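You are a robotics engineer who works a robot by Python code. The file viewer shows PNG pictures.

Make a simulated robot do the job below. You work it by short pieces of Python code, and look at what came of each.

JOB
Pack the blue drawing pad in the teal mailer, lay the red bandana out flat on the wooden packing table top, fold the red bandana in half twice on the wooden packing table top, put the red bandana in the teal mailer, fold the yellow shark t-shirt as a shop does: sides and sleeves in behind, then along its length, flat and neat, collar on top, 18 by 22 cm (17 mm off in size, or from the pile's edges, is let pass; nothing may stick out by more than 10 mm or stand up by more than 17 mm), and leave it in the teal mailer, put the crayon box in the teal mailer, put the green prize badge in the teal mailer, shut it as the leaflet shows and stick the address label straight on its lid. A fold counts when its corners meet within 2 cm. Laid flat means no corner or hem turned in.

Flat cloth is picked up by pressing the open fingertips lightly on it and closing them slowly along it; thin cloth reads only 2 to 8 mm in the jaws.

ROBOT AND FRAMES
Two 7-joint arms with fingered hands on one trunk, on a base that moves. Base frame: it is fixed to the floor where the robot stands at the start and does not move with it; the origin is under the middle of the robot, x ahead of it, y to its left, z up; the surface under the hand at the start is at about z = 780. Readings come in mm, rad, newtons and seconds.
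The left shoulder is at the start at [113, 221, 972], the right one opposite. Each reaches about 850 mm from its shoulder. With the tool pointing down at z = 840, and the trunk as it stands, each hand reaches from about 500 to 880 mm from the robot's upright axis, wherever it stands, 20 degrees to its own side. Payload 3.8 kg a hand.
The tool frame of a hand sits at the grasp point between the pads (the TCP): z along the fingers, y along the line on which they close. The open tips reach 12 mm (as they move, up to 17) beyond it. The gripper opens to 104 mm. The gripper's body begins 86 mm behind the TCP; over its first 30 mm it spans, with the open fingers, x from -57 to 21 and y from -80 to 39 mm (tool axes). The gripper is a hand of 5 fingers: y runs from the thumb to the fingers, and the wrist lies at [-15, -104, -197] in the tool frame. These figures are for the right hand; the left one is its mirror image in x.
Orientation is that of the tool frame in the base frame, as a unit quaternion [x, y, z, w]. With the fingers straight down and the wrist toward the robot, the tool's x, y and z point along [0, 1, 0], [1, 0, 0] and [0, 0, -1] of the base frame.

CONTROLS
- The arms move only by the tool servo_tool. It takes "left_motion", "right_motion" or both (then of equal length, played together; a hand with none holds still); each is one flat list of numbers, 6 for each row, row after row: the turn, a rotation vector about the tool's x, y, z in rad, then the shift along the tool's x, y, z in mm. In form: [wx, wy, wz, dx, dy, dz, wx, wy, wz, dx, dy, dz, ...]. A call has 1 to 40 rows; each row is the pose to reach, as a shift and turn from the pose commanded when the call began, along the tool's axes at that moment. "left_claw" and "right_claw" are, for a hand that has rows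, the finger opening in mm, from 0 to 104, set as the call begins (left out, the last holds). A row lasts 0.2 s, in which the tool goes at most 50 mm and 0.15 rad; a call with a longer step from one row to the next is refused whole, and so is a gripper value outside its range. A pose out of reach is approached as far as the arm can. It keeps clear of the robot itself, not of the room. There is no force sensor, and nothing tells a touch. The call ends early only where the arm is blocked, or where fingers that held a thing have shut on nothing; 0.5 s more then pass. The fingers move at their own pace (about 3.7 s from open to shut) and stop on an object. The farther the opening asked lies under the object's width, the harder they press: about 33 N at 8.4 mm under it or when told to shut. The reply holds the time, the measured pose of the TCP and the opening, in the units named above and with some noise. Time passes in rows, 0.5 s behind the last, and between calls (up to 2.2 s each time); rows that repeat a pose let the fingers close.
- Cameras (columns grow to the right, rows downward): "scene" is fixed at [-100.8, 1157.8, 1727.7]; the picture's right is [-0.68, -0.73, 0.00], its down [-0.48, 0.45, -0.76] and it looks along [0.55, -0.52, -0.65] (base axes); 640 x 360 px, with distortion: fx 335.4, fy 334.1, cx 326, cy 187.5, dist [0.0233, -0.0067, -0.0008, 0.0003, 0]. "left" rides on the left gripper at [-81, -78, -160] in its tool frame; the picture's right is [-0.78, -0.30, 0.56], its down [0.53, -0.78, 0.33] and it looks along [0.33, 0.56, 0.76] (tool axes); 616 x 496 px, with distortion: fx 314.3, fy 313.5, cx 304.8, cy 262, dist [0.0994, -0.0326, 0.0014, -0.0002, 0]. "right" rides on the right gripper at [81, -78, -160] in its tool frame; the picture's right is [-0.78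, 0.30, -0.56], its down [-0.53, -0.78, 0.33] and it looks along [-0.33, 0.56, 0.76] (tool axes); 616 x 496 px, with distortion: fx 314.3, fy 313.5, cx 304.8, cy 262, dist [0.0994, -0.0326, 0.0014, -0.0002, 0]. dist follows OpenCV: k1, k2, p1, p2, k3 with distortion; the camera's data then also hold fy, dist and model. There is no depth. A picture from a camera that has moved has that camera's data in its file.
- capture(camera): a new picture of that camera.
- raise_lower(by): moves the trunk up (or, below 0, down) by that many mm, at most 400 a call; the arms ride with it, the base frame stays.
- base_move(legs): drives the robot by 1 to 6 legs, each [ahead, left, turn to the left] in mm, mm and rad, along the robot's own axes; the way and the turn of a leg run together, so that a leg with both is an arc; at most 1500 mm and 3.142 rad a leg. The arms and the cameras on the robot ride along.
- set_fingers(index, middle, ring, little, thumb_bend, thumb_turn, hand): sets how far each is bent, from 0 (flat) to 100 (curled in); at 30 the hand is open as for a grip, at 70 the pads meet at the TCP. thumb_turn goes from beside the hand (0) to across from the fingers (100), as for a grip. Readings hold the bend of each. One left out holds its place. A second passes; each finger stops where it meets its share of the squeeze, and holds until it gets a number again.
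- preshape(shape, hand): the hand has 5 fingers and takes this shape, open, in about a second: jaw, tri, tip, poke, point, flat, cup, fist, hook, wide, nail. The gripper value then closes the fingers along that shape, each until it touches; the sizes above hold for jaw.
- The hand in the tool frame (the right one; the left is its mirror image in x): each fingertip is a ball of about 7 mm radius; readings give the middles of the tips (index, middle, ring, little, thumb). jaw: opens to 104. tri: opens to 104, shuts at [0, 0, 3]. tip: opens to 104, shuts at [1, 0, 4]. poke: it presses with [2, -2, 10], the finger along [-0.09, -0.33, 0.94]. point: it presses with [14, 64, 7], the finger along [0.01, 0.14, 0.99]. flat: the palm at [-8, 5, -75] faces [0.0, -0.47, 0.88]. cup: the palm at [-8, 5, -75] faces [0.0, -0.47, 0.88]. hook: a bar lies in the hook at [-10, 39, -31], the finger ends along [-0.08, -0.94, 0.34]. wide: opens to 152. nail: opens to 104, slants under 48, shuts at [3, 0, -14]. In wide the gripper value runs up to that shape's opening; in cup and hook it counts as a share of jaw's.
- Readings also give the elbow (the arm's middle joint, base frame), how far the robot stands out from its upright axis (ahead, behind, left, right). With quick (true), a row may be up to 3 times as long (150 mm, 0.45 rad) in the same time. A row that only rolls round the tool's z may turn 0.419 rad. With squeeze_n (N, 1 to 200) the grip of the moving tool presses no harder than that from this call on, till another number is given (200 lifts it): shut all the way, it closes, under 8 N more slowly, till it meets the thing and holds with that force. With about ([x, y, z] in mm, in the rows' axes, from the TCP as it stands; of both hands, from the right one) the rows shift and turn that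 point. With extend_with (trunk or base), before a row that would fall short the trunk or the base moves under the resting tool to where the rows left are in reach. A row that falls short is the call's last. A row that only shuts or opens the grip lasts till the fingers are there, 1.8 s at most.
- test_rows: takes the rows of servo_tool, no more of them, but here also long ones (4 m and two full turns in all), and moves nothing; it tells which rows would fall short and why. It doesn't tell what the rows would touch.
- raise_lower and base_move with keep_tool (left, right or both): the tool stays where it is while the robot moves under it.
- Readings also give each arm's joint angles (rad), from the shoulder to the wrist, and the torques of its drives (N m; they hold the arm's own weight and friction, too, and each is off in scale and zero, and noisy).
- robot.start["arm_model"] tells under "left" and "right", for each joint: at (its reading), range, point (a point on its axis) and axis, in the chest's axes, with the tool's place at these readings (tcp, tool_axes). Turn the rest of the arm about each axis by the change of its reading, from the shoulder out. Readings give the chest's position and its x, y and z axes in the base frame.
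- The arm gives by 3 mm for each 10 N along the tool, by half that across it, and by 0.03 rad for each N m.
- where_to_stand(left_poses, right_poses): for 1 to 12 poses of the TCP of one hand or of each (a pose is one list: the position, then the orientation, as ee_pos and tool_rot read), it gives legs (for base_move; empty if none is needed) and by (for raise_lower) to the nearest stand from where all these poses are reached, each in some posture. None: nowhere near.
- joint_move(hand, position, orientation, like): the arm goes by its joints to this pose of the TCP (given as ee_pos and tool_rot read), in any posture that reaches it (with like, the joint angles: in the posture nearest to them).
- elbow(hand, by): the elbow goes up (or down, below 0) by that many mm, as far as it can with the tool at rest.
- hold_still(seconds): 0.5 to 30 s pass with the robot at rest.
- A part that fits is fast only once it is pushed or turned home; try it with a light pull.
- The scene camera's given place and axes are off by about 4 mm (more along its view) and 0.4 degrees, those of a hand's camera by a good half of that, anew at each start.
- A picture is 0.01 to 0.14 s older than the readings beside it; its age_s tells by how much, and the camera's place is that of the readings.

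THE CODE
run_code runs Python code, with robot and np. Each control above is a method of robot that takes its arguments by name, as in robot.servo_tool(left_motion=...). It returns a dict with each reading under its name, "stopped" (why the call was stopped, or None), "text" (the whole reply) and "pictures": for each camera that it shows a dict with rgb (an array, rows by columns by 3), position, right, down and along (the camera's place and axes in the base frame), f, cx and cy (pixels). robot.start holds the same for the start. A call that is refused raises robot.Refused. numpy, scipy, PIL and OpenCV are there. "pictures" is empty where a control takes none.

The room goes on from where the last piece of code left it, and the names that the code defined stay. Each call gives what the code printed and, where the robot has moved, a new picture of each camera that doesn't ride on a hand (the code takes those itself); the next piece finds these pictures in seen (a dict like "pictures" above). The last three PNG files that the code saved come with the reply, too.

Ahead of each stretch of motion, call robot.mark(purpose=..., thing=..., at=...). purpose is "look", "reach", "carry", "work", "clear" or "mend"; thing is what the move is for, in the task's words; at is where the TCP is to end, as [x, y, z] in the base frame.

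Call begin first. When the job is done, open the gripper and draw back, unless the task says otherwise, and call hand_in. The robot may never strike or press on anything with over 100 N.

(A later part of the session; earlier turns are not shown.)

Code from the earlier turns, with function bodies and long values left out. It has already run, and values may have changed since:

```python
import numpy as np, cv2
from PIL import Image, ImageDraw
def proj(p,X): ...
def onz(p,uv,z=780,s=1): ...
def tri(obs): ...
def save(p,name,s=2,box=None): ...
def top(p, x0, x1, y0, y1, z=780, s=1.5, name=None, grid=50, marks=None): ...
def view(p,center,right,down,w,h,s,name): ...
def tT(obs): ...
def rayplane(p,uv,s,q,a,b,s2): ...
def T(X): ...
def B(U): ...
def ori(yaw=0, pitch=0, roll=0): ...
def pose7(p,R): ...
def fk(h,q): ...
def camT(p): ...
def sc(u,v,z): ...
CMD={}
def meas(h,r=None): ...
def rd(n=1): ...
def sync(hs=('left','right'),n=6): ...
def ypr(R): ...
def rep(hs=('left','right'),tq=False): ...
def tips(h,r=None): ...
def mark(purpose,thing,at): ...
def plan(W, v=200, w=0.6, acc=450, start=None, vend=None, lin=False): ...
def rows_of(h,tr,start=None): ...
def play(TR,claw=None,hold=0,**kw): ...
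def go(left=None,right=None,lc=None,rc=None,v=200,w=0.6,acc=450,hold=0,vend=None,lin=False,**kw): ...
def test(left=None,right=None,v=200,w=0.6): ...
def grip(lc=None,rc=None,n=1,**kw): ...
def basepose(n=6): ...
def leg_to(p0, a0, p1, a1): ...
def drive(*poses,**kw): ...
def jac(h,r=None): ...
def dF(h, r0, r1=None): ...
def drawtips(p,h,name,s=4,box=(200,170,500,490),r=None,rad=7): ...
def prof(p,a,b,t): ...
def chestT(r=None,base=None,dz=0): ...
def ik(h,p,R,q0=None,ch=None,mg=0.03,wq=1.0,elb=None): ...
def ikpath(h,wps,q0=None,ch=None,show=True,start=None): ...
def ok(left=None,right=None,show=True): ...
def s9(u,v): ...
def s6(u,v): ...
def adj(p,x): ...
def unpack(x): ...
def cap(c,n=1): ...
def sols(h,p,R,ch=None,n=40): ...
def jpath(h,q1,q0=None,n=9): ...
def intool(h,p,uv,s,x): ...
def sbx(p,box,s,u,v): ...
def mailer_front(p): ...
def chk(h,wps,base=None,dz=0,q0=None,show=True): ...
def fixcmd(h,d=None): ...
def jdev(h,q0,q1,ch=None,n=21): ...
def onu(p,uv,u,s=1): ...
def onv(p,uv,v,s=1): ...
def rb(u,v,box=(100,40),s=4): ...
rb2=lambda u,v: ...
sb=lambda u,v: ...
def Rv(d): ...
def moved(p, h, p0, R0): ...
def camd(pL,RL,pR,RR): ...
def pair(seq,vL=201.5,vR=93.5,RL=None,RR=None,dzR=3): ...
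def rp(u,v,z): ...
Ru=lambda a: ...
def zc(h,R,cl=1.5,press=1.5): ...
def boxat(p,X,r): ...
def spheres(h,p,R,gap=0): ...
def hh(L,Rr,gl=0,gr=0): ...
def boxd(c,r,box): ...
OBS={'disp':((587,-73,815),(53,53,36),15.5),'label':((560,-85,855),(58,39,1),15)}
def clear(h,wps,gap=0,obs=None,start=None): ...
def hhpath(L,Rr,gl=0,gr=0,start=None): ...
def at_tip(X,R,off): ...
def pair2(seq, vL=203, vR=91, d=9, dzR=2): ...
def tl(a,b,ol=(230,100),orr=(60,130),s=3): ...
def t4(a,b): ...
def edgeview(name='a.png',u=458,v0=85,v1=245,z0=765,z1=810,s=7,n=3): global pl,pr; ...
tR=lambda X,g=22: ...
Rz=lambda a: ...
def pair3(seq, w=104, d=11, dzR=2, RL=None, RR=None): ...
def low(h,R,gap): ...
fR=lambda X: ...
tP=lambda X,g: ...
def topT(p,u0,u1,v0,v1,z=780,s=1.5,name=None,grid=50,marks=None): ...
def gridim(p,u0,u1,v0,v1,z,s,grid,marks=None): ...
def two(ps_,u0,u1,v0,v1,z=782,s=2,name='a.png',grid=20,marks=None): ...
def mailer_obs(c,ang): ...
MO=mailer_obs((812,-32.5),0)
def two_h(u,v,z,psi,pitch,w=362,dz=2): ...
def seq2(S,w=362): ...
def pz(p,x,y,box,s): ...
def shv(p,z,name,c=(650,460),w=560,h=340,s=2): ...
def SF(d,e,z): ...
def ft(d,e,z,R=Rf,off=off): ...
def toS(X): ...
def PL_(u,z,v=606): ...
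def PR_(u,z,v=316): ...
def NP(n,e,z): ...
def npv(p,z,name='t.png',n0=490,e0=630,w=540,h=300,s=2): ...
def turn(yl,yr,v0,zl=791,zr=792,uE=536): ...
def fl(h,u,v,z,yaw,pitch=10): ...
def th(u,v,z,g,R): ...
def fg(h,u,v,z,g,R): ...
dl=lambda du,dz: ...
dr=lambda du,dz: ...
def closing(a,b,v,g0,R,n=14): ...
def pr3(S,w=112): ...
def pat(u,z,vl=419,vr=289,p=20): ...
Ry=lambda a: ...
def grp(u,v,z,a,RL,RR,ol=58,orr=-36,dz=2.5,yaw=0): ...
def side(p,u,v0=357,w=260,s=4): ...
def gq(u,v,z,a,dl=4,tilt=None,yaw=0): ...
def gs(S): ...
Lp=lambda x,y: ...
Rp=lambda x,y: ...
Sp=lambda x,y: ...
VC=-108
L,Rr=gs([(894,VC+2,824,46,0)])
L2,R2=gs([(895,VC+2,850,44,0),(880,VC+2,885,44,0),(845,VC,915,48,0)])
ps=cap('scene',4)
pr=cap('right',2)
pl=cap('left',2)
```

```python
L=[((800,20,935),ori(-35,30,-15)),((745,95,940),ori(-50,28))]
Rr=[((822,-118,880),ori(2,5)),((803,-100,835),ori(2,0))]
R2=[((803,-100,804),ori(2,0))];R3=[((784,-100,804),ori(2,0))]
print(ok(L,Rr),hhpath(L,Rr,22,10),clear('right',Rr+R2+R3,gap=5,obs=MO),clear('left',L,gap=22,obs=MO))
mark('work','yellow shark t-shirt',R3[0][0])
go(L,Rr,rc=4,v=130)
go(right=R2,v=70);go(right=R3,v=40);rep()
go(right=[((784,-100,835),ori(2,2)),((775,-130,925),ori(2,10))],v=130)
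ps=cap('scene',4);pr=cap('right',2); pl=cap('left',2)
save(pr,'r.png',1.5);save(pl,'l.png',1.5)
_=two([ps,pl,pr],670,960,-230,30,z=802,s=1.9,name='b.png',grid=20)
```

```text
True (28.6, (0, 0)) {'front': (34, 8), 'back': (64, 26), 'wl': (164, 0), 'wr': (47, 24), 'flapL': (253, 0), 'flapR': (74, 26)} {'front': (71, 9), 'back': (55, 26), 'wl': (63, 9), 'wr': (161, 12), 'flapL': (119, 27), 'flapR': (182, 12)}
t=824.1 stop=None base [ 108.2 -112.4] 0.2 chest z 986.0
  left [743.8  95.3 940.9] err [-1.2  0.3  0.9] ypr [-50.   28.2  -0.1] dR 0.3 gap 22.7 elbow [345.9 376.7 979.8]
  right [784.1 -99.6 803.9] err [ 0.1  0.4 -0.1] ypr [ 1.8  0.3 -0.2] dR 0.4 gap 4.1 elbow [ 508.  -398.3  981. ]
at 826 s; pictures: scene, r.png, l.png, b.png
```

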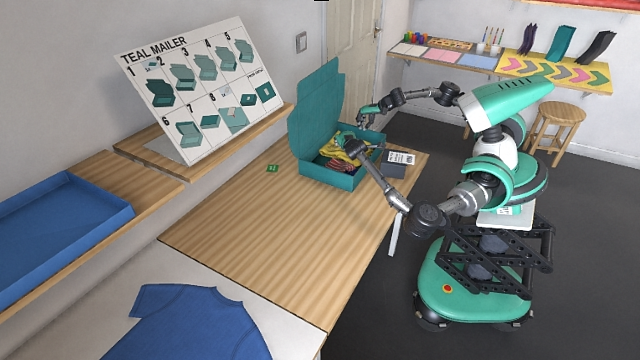

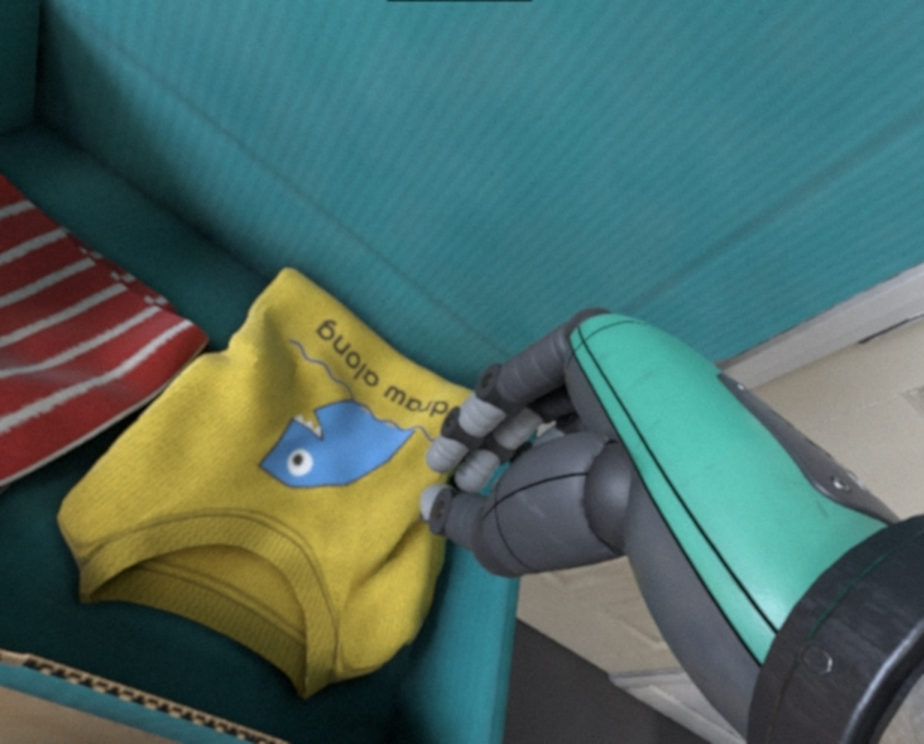

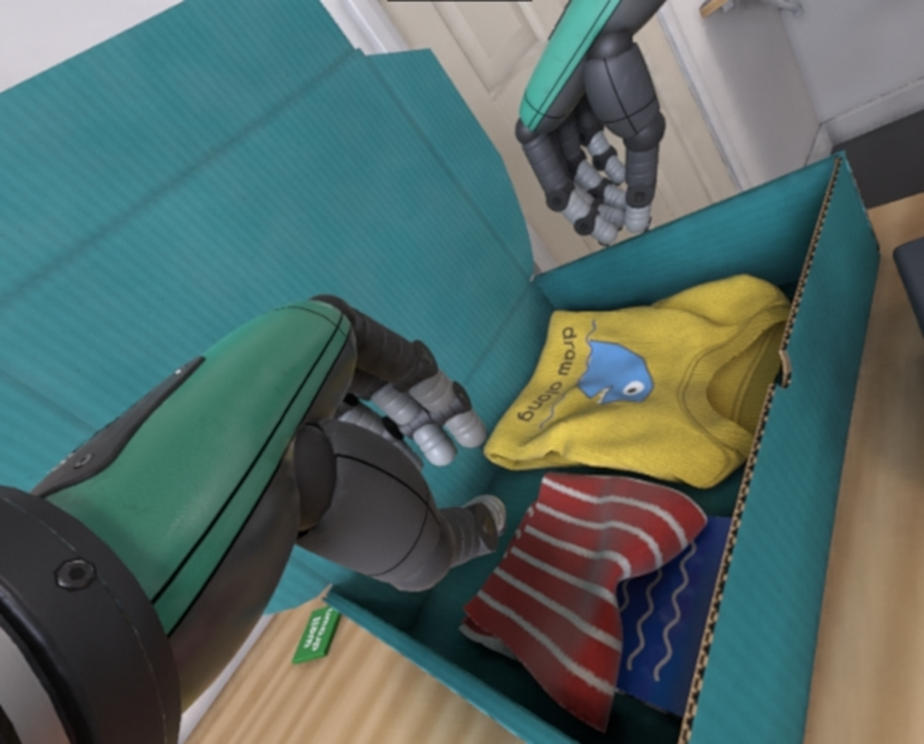

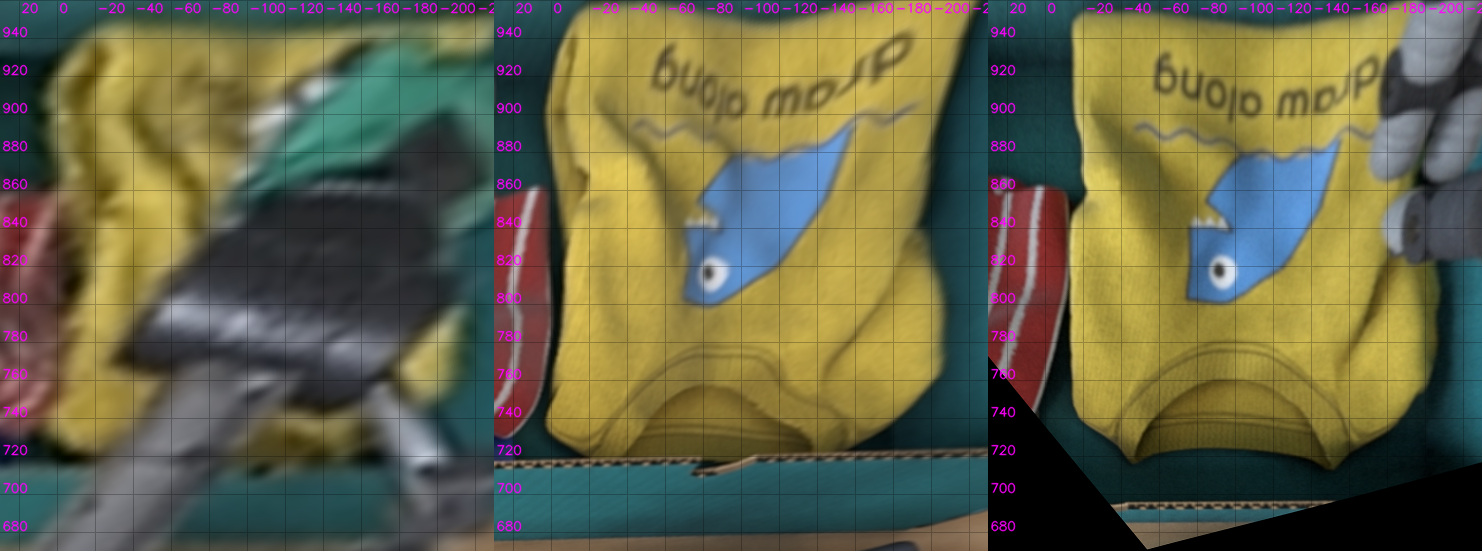

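```python
pr=cap('right',4); pl=cap('left',4)
save(pl,'l.png',5,(310,170,540,335));save(pr,'r.png',3.5,(30,170,330,475))
Lp=lambda x,y:(pl,(x/1.5,y/1.5),1);Rp=lambda x,y:(pr,(x/1.5,y/1.5),1)
for nm,o in [('farL',[Lp(486,455),Rp(288,267)]),('waveL',[Lp(540,428),Rp(290,341)]),('eye',[Lp(633,390),Rp(300,460)]),('nose',[Lp(644,400),Rp(260,466)]),('tail',[Lp(590,341),Rp(412,430)]),('bandana',[Lp(545,475),Rp(205,343)])]:
    print(nm,tT(o))
```

```text
farL (array([957.4, -15.8, 794.8]), [0.6, 0.6])
waveL (array([897.6, -47.6, 797.1]), [1.4, 1.4])
eye (array([826.1, -95.3, 788.9]), [0.5, 0.5])
nose (array([805.8, -76.3, 796. ]), [0.1, 0.1])
tail (array([ 885.6, -152.8,  804.4]), [1.9, 1.9])
bandana (array([873.1,  -6.4, 783.6]), [5.2, 5.2])
at 826 s; pictures: l.png, r.png
```

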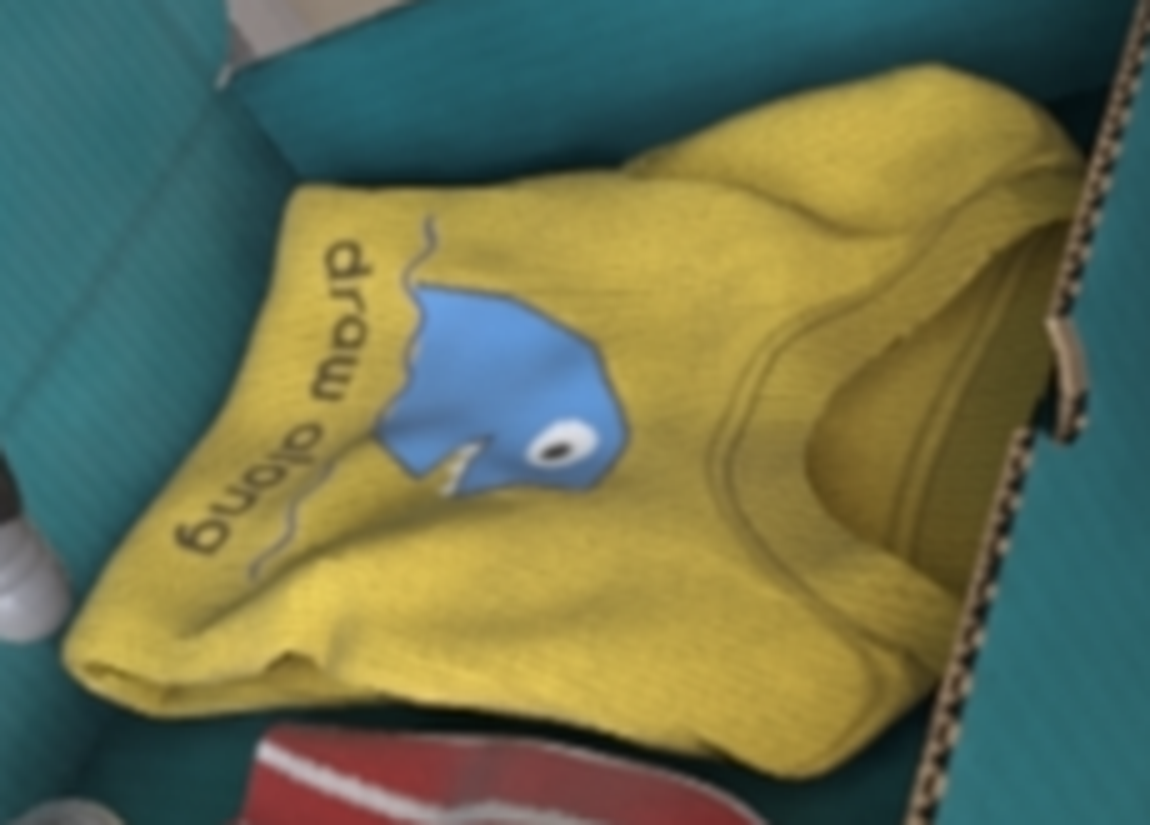

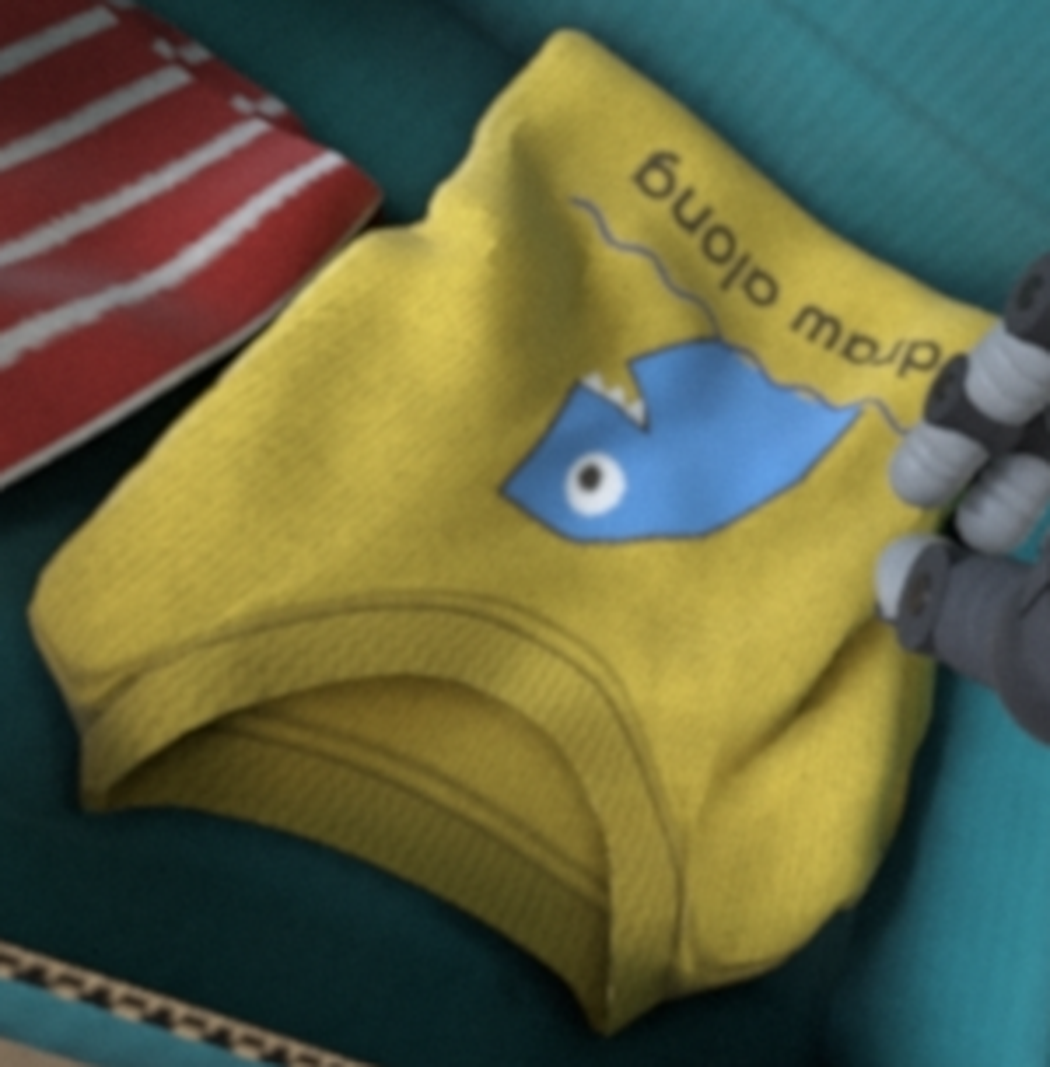

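```python
Rw_=ori(72,0)
Rr=[((785,-118,900),ori(35,5)),((795,-106,850),Rw_)]
R2=[((795,-106,799.5),Rw_)];R3=[((778,-105,799.5),Rw_)]
print(ok(right=Rr+R2+R3),hhpath([CMD['left']]*4,Rr+R2+R3,22,100),clear('right',Rr+R2+R3,gap=100,obs=MO))
mark('work','yellow shark t-shirt',R3[0][0])
if ok(right=Rr+R2+R3,show=False):
    go(right=Rr,rc=98,v=130,w=0.55)
    go(right=R2,v=60);rep();print(np.round(tips('right')).tolist())
    go(right=R3,v=35);rep();print(np.round(tips('right')).tolist())
    pl=cap('left',2);save(pl,'l.png',5,(310,170,540,335))
```

```text
True (127.3, (12, 14)) {'front': (47, 9), 'back': (68, 25), 'wl': (178, 13), 'wr': (31, 11), 'flapL': (219, 25), 'flapR': (106, 25)}
t=831.0 stop=None base [ 108.2 -112.4] 0.2 chest z 986.2
  left [743.2  95.2 941.2] err [-1.8  0.2  1.2] ypr [-50.   28.4  -0.1] dR 0.4 gap 22.7 elbow [344.  377.3 984.1]
  right [ 794.8 -105.7  802.1] err [-0.2  0.3  2.6] ypr [72.1  0.6 -0.3] dR 0.7 gap 96.9 elbow [ 507.3 -397.1  948.9]
[[807.0, -49.0, 800.0], [823.0, -55.0, 799.0], [839.0, -60.0, 802.0], [853.0, -68.0, 820.0], [778.0, -160.0, 800.0]]
t=832.2 stop=None base [ 108.3 -112.5] 0.2 chest z 986.1
  left [743.6  95.3 941. ] err [-1.4  0.3  1. ] ypr [-49.9  28.2  -0.1] dR 0.3 gap 22.7 elbow [344.  377.3 984.1]
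  right [ 778.6 -104.9  801.7] err [0.6 0.1 2.2] ypr [71.8  0.7 -0.5] dR 0.8 gap 96.7 elbow [ 503.4 -412.7  944.9]
[[789.0, -50.0, 798.0], [809.0, -55.0, 799.0], [823.0, -59.0, 802.0], [837.0, -67.0, 820.0], [761.0, -160.0, 799.0]]
at 832 s; pictures: scene, l.png
```

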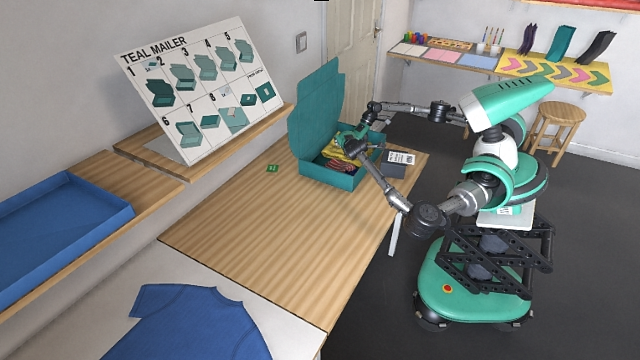

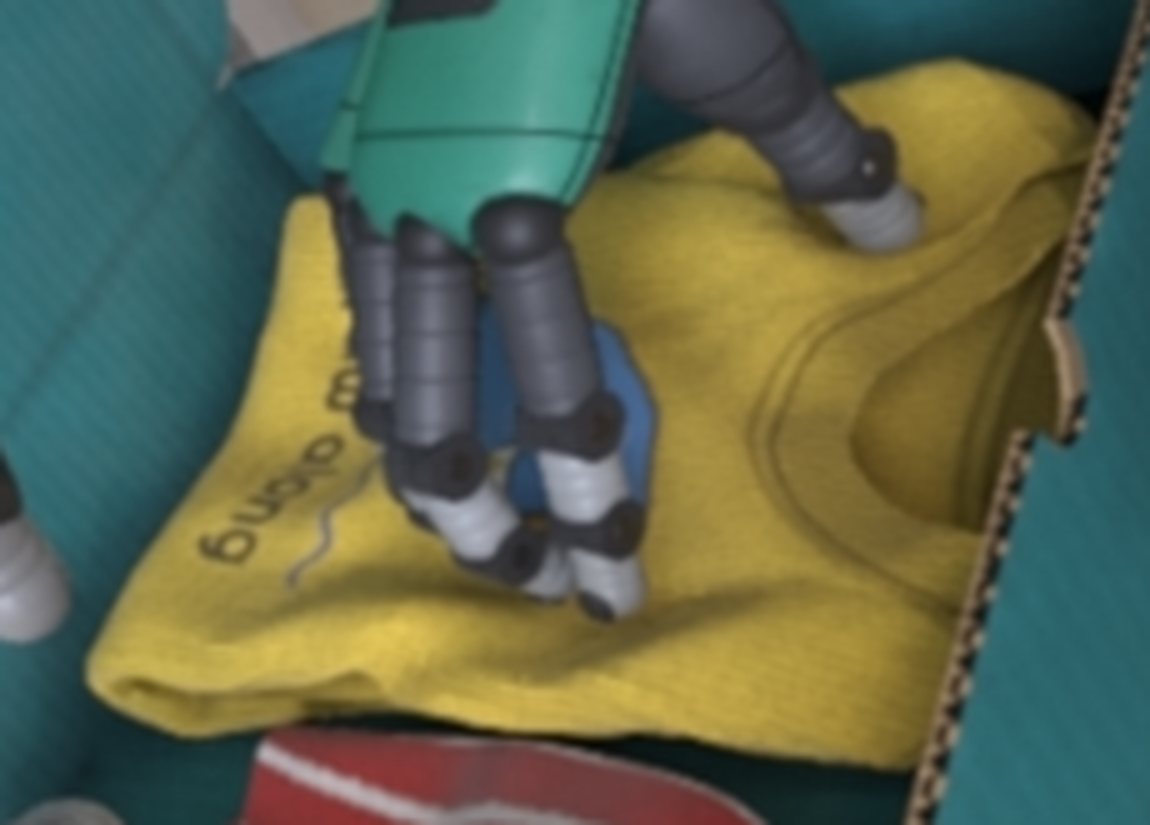

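```python
from PIL import ImageDraw
pl=cap('left',3);pr=cap('right',3)
def drawpts(p,X,box,s,name,r=7):
    save(p,name,s,box);im=Image.open(name).convert('RGB');d=ImageDraw.Draw(im);c=camT(p)
    for x in X:
        uv=(np.array(proj(c,np.array([x],float))).ravel()-box[:2]+.5)*s;rr=r*314/((np.array(x)-c['position'])@c['along'])*s
        d.ellipse([uv[0]-rr,uv[1]-rr,uv[0]+rr,uv[1]+rr],outline=(255,0,0))
    im.save(name)
tp=tips('right')
drawpts(pl,tp,np.array([390,190,510,310]),8,'l.png');drawpts(pr,tp,np.array([200,190,380,460]),4,'r.png')
```

```text
Traceback (most recent call last):
  File "code306", line 10, in <module>
    drawpts(pl,tp,np.array([390,190,510,310]),8,'l.png');drawpts(pr,tp,np.array([200,190,380,460]),4,'r.png')
    ~~~~~~~^^^^^^^^^^^^^^^^^^^^^^^^^^^^^^^^^^^^^^^^^^^^^
  File "code306", line 4, in drawpts
    save(p,name,s,box);im=Image.open(name).convert('RGB');d=ImageDraw.Draw(im);c=camT(p)
    ~~~~^^^^^^^^^^^^^^
ValueError: The truth value of an array with more than one element is ambiguous. Use a.any() or a.all()
at 832 s; pictures: none, as the robot has not moved
```

```python
def drawpts(p,X,box,s,name,r=7):
    save(p,name,s,tuple(box));im=Image.open(name).convert('RGB');d=ImageDraw.Draw(im);c=camT(p)
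    for x in X:
        uv=(np.array(proj(c,np.array([x],float))).ravel()-np.array(box[:2])+.5)*s;rr=r*314/((np.array(x)-c['position'])@c['along'])*s
        d.ellipse([uv[0]-rr,uv[1]-rr,uv[0]+rr,uv[1]+rr],outline=(255,0,0));print(np.round(uv),round(rr))
    im.save(name)
drawpts(pl,tp,(390,190,510,310),8,'l.png');drawpts(pr,tp,(200,190,380,460),4,'r.png');print(camT(pl).keys())
```

```text
[361. 747.] 50
[241. 717.] 48
[155. 686.] 46
[ 35. 574.] 45
[794. 157.] 47
[459. 220.] 40
[549. 272.] 38
[619. 307.] 38
[752. 335.] 40
[268. 920.] 55
dict_keys(['position', 'right', 'down', 'along', 'f', 'cx', 'cy', 'fy', 'dist', 'model', 'age_s', 'rgb', 'T'])
at 832 s; pictures: l.png, r.png
```

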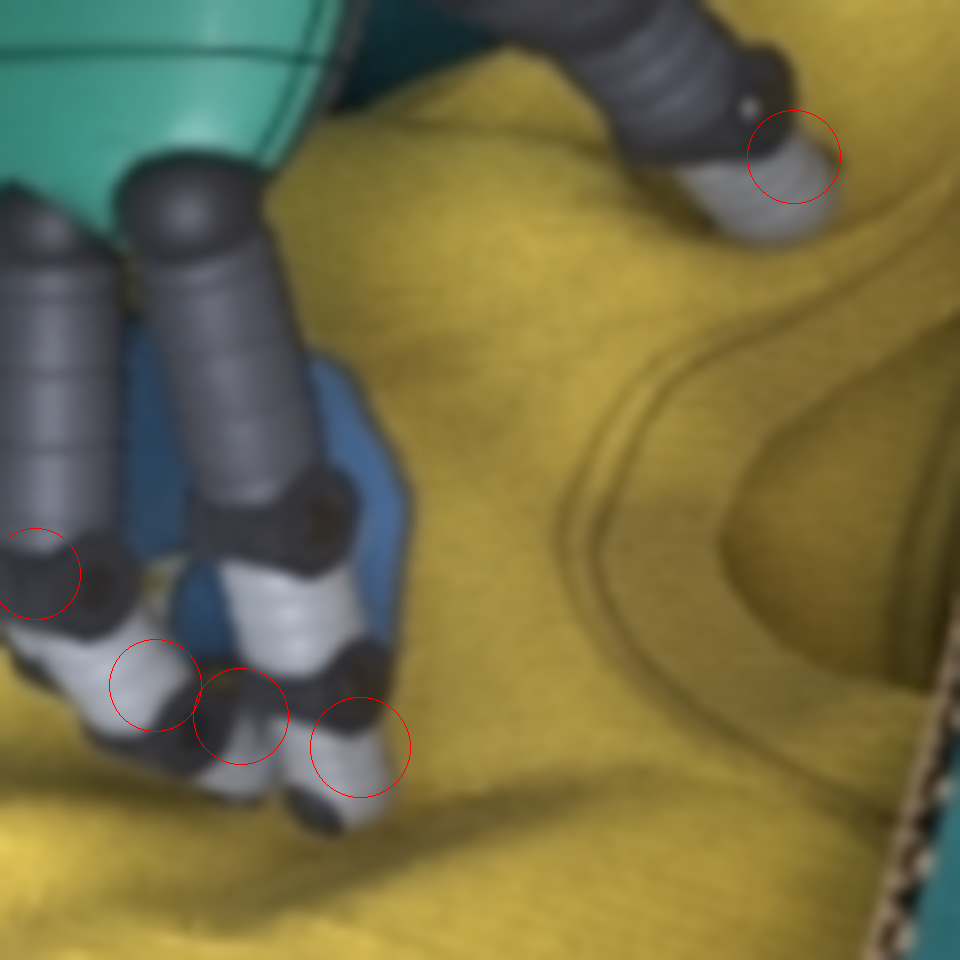

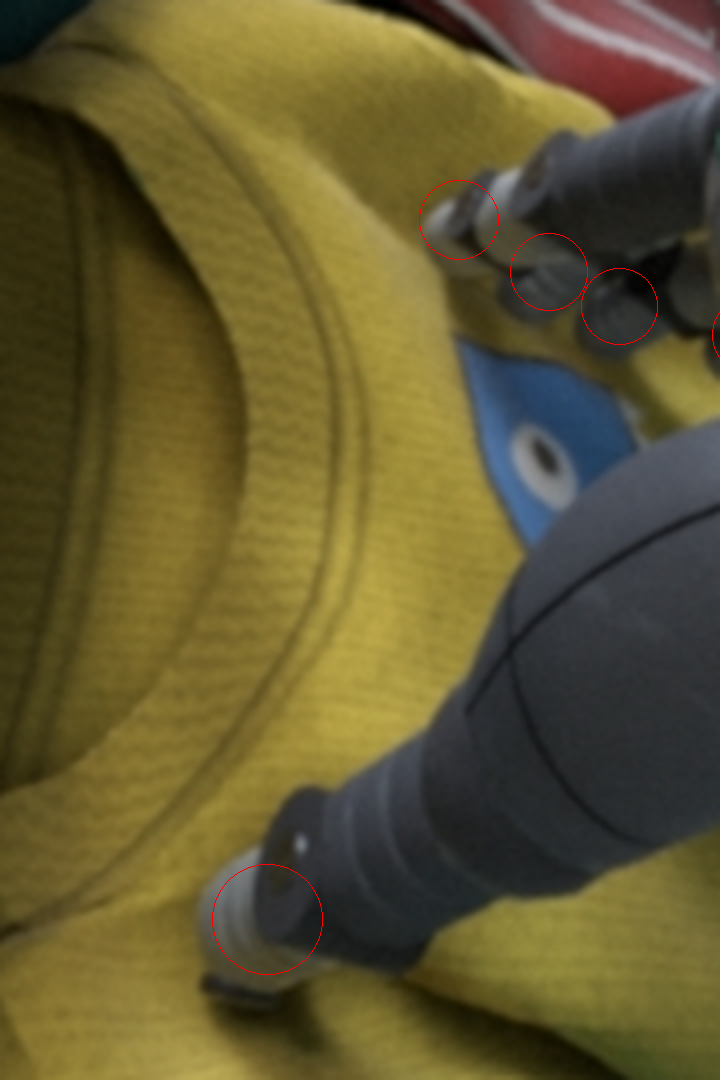

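```python
import inspect
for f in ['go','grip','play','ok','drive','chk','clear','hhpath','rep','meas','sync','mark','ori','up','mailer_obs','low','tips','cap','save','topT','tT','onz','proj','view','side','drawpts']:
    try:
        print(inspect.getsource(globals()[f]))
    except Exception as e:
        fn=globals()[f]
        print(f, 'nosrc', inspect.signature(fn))
print(MO); print(OBS)
pl=cap('left',3); pr=cap('right',3); ps=cap('scene',3)
save(pl,'l.png',2); save(pr,'r.png',2); save(ps,'s.png',2)
```

```text
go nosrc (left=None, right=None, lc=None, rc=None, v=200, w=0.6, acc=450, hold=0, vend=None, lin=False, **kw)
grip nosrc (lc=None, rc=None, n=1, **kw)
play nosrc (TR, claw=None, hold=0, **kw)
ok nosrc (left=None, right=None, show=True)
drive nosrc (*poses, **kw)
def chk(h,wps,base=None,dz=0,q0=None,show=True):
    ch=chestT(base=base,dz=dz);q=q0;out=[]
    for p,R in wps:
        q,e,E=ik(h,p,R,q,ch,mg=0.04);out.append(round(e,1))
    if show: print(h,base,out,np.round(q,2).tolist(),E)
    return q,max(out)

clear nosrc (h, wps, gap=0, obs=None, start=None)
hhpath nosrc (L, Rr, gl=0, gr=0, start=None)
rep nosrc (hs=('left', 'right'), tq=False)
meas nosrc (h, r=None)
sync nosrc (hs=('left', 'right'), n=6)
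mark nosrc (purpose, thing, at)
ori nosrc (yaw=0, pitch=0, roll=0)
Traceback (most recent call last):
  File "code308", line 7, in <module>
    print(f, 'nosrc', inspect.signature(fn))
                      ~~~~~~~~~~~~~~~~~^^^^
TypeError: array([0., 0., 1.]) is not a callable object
at 832 s; pictures: none, as the robot has not moved
```

```python
print(MO); print(OBS)
pl=cap('left',3); pr=cap('right',3); ps=cap('scene',3)
save(pl,'l.png',2); save(pr,'r.png',2); save(ps,'s.png',2)
```

```text
{'front': (array([683. , -32.5, 823.5]), (3, 187.5, 43.5), 0), 'back': (array([941. , -32.5, 990. ]), (3, 187.5, 210), 0), 'wl': (array([812. , 148.5, 823.5]), (131, 6.5, 43.5), 0), 'wr': (array([ 812. , -213.5,  823.5]), (131, 6.5, 43.5), 0), 'flapL': ((942, 192, 980), (3, 38, 113), 0), 'flapR': ((942, -257, 980), (3, 38, 113), 0)}
{'disp': ((587, -73, 815), (53, 53, 36), 15.5), 'label': ((560, -85, 855), (58, 39, 1), 15)}
at 832 s; pictures: l.png, r.png, s.png
```

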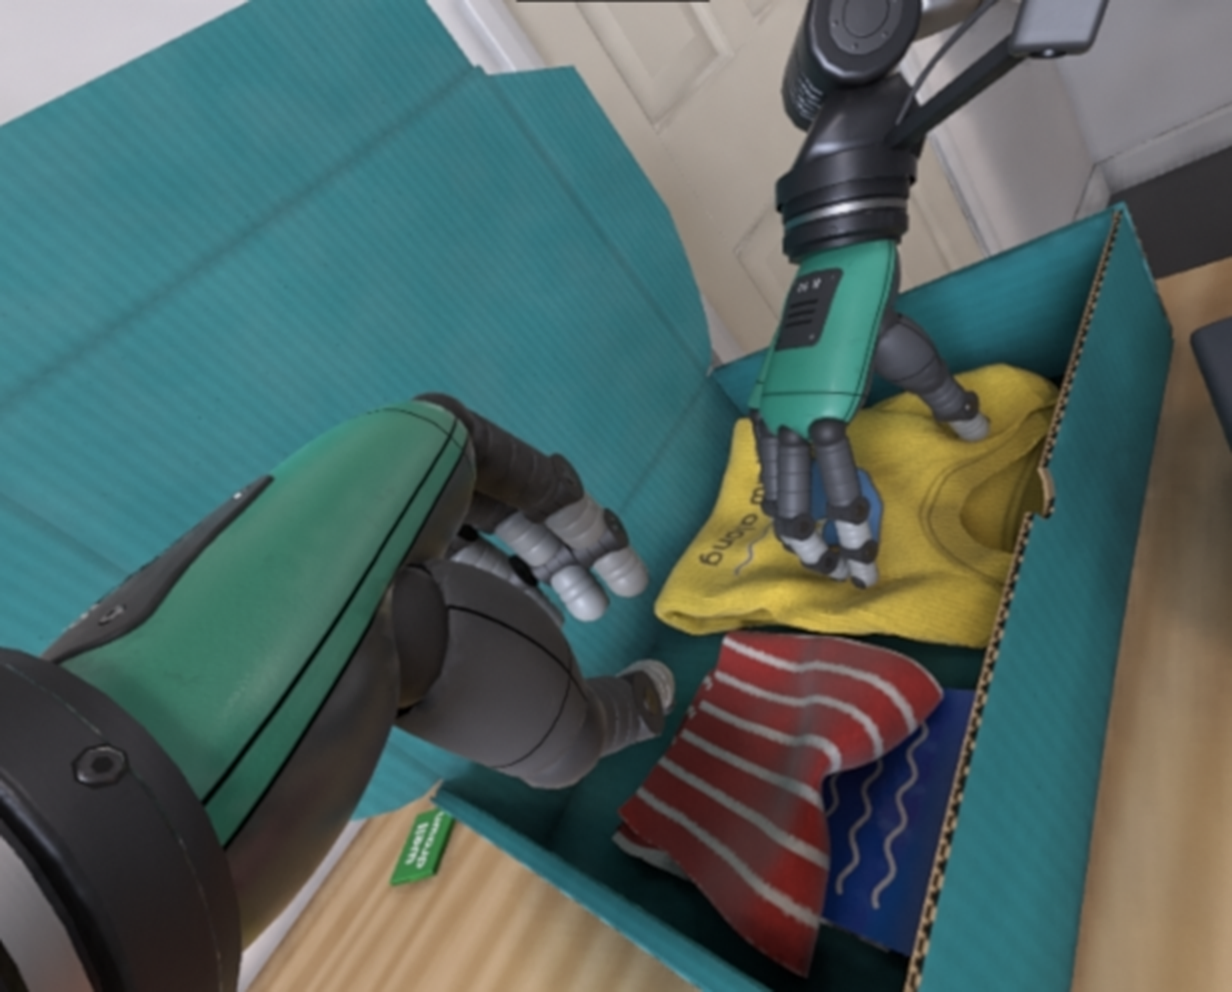

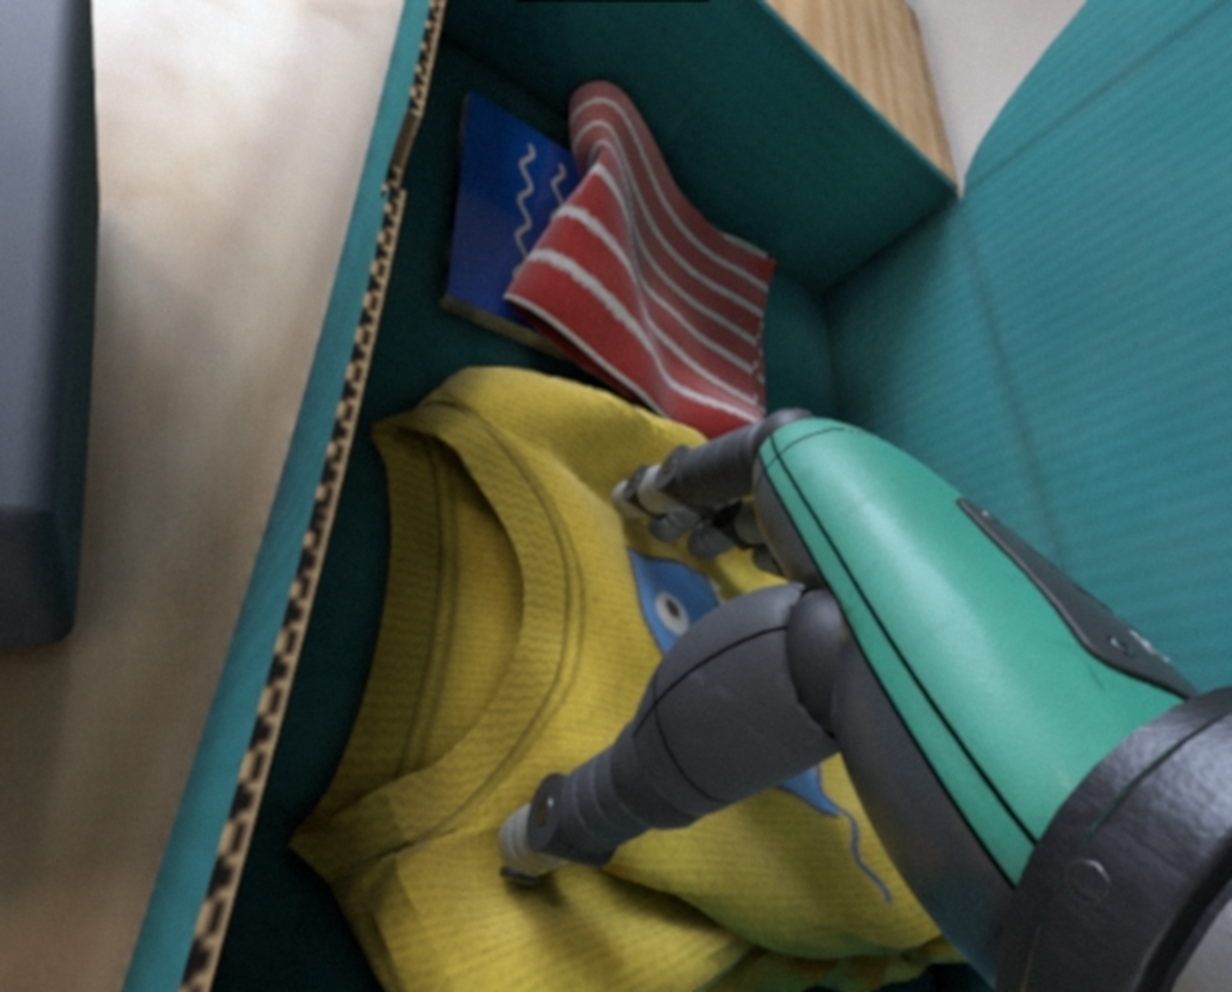

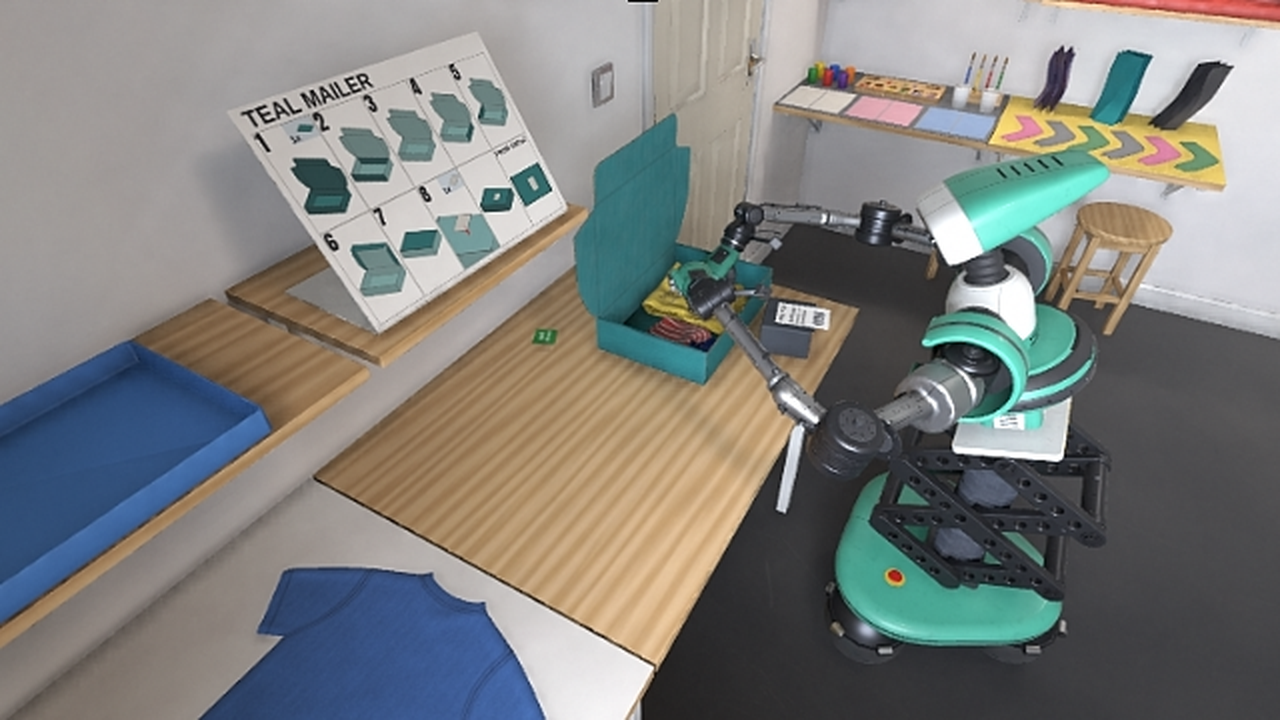

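```python
print(CMD['right'][0])
for uv in [(737,420),(752,420),(655,605),(700,530)]:
    print(uv, T(onu(pl,uv,935,2)) if False else onu(pl,uv,935,2), onu(pl,uv,920,2))
wps=[(np.array([778,-105,830.]),ori(72,0)),(np.array([790,-110,890.]),ori(55,8))]
print(clear('right',wps,97,MO)); print(hhpath([CMD['left']],wps,23,97) if False else '')
ok(right=wps)
```

```text
[ 778.  -105.   799.5]
(737, 420) [ 935.  -180.8  828.9] [ 920.  -166.1  838.3]
(752, 420) [ 935.  -194.   816.6] [ 920.  -178.8  826.5]
(655, 605) [935.  -10.7 805.8] [920.   -3.5 816.2]
(700, 530) [935.  -82.5 805.2] [920.  -72.1 815.6]
{'front': (60, 11), 'back': (72, 25), 'wl': (179, 13), 'wr': (33, 11), 'flapL': (226, 25), 'flapR': (126, 4)}
at 832 s; pictures: scene
```

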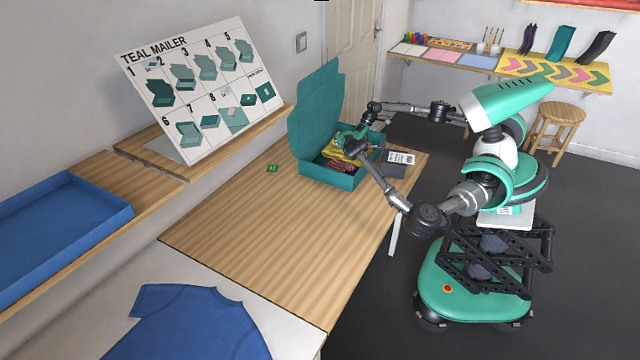

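```python
mark('clear','yellow shark t-shirt',wps[-1][0])
go(right=[wps[0]],v=80)
pr1=cap('right',3)
go(right=[wps[1]],rc=30,v=120)
rep()
pl=cap('left',3); pr2=cap('right',3)
save(pl,'l.png',3,(280,150,616,400)); save(pr1,'r1.png',2); save(pr2,'r2.png',2)
```

```text
t=834.5 stop=None base [ 108.2 -112.4] 0.2 chest z 985.3
  left [743.8  95.4 940.8] err [-1.2  0.4  0.8] ypr [-49.9  28.2  -0.1] dR 0.3 gap 22.7 elbow [344.1 377.4 983. ]
  right [ 789.8 -109.9  890.2] err [-0.2  0.1  0.2] ypr [55.2  7.9  0. ] dR 0.3 gap 35.8 elbow [ 495.7 -440.4  978.1]
at 834 s; pictures: scene, l.png, r1.png, r2.png
```

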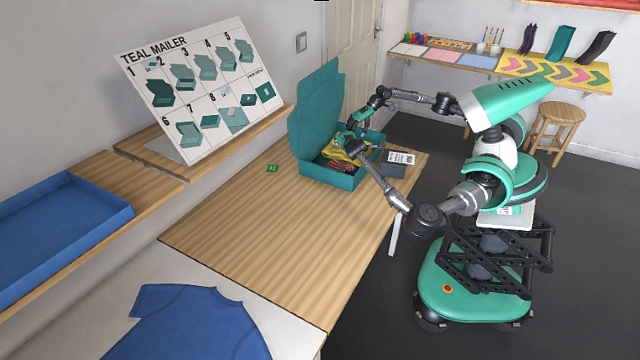

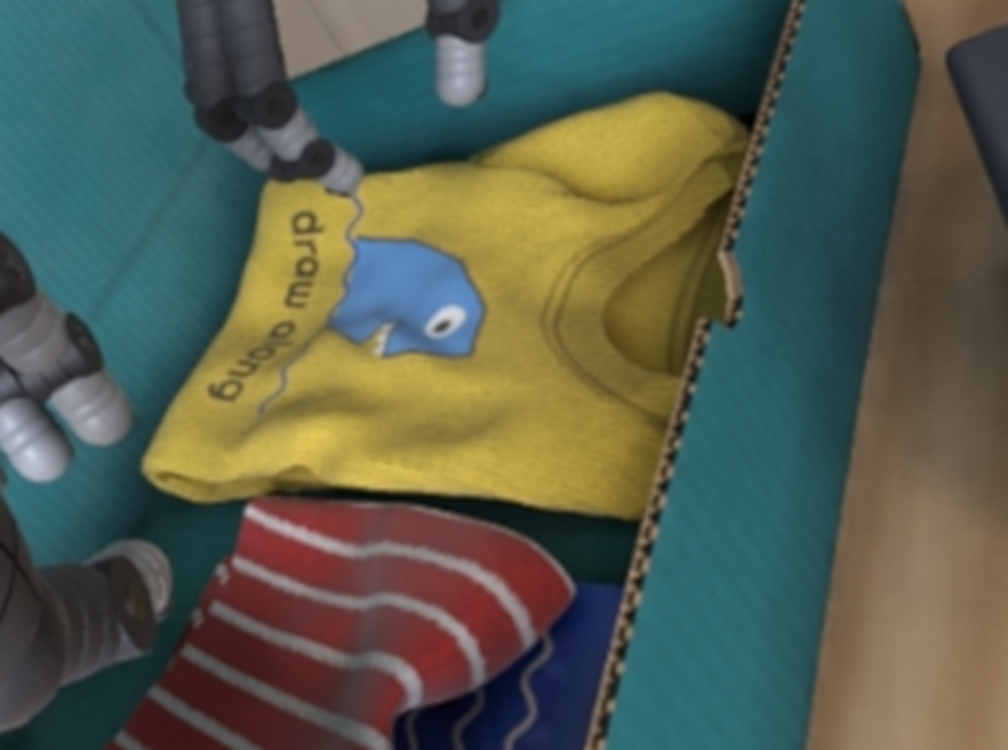

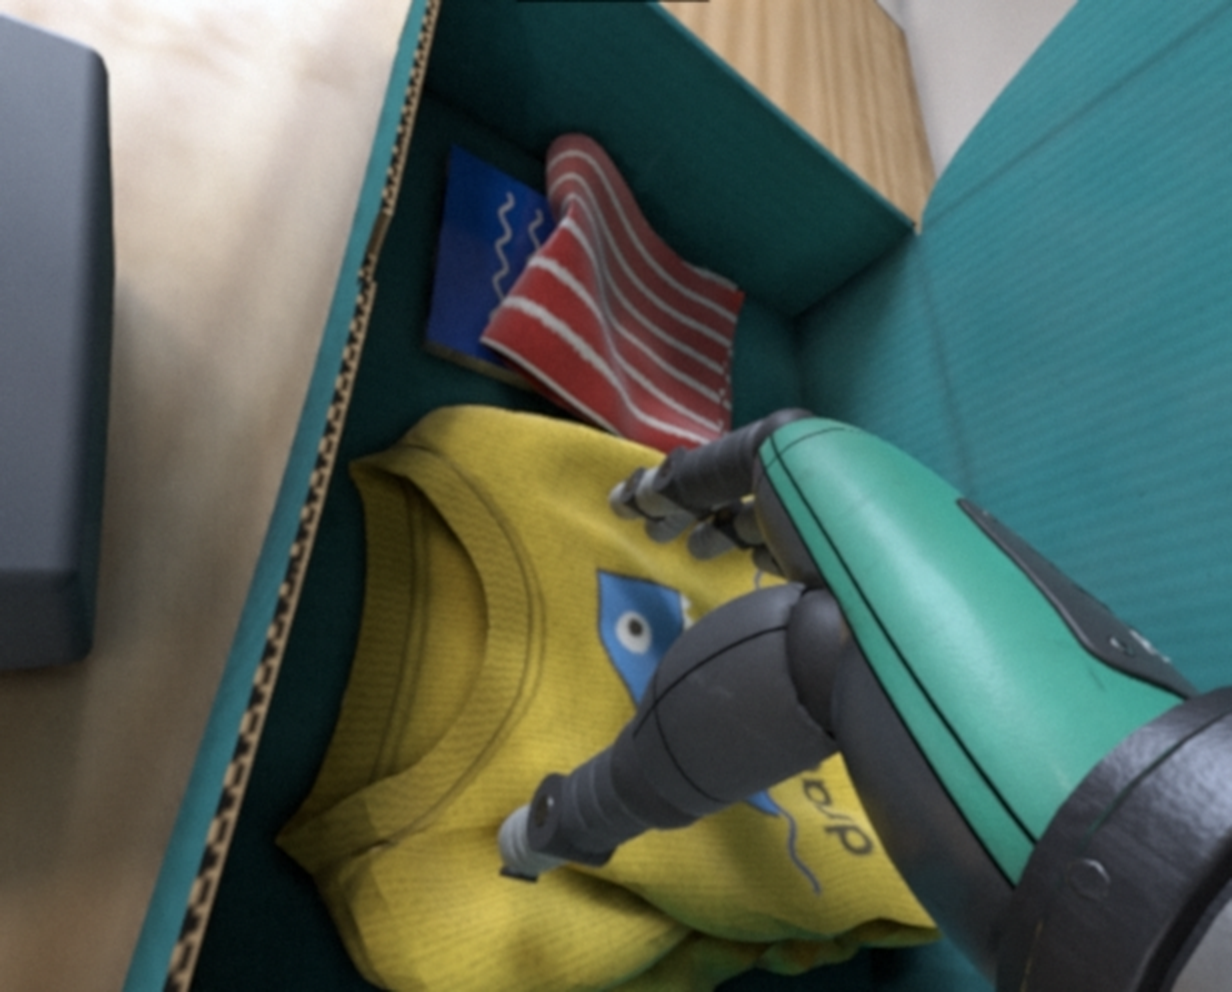

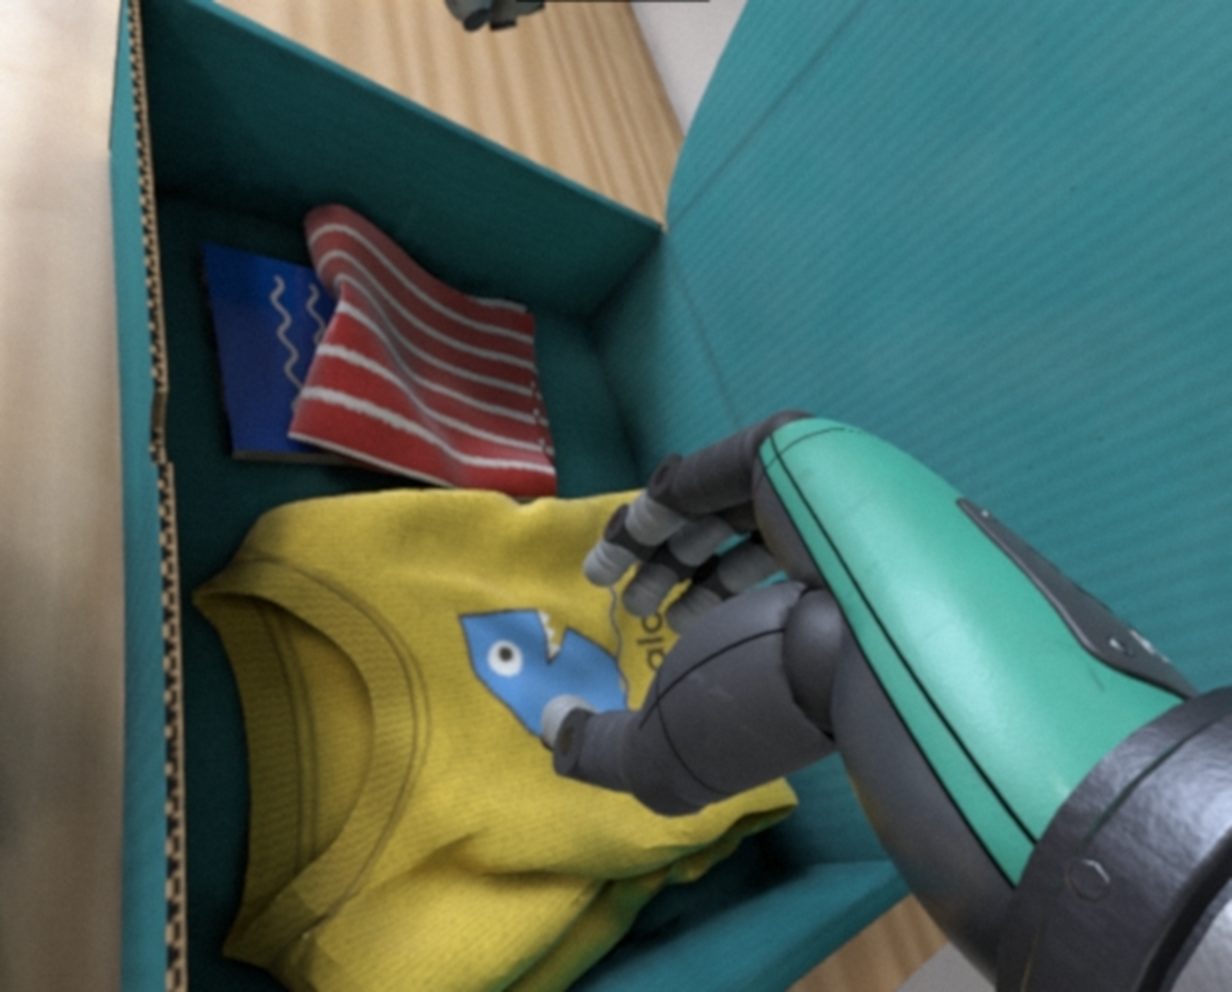

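```python
import cv2, copy
from PIL import Image
def corr(p,dx,dy):
    q=dict(p); q['cx']=p['cx']+dx; q['cy']=p['cy']+dy; return q
L=corr(pl,-2.5,3.7); R1=corr(pr1,-2,3); R2=corr(pr2,-2,3)
def l3(x,y): return (280+x/3,150+y/3)
F={'eye':(l3(443,325),(634/2,628/2),(505/2,654/2)),
   'nose':(l3(473,355),(598/2,570/2),(460/2,615/2)),
   'boxBL':((436/2,790/2),(917/2,228/2),(665/2,230/2)),
   'farR':(l3(290,178),(938/2,935/2),(797/2,803/2)),
   'bandana':(l3(577,590),(481/2,340/2),(290/2,435/2)),
   'wave end':(l3(352,190),(817/2,890/2),None)}
for k,(a,b,c) in F.items():
    print(k,'LR1',tT([(L,a,1),(R1,b,1)]))
    if c: print('   LR2',tT([(L,a,1),(R2,c,1)]),'R1R2',tT([(R1,b,1),(R2,c,1)]))
print(camT(L)['position'],camT(R1)['position'],camT(R2)['position'])
```

```text
eye LR1 (array([808.1, -90.2, 802.9]), [1.4, 1.4])
   LR2 (array([808.9, -90.4, 802.7]), [1.9, 1.9]) R1R2 (array([813. , -88.7, 799.1]), [0.5, 0.5])
nose LR1 (array([789.8, -72.2, 803.7]), [2.0, 2.0])
   LR2 (array([790.5, -72.2, 803.6]), [2.6, 2.6]) R1R2 (array([794.9, -70. , 800.1]), [0.4, 0.4])
boxBL LR1 (array([952.2, 156.7, 861.9]), [2.1, 2.1])
   LR2 (array([956.8, 157. , 860. ]), [2.5, 2.5]) R1R2 (array([947.6, 148.4, 867.1]), [1.4, 1.4])
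farR LR1 (array([ 913.2, -180.9,  833. ]), [2.9, 2.9])
   LR2 (array([ 915.3, -180.4,  834.9]), [5.7, 5.7]) R1R2 (array([ 964.7, -186.2,  804. ]), [0.1, 0.1])
bandana LR1 (array([736. ,  14. , 793.3]), [3.1, 3.1])
   LR2 (array([736.6,  14. , 793.1]), [3.5, 3.5]) R1R2 (array([739.3,  14.8, 794.2]), [0.5, 0.5])
wave end LR1 (array([ 874.3, -170.1,  821.1]), [0.1, 0.1])
[ 589.2  156.9 1045.3] [ 675.6 -155.7  986. ] [ 666.6 -145.3 1034.2]
at 834 s; pictures: none, as the robot has not moved
```

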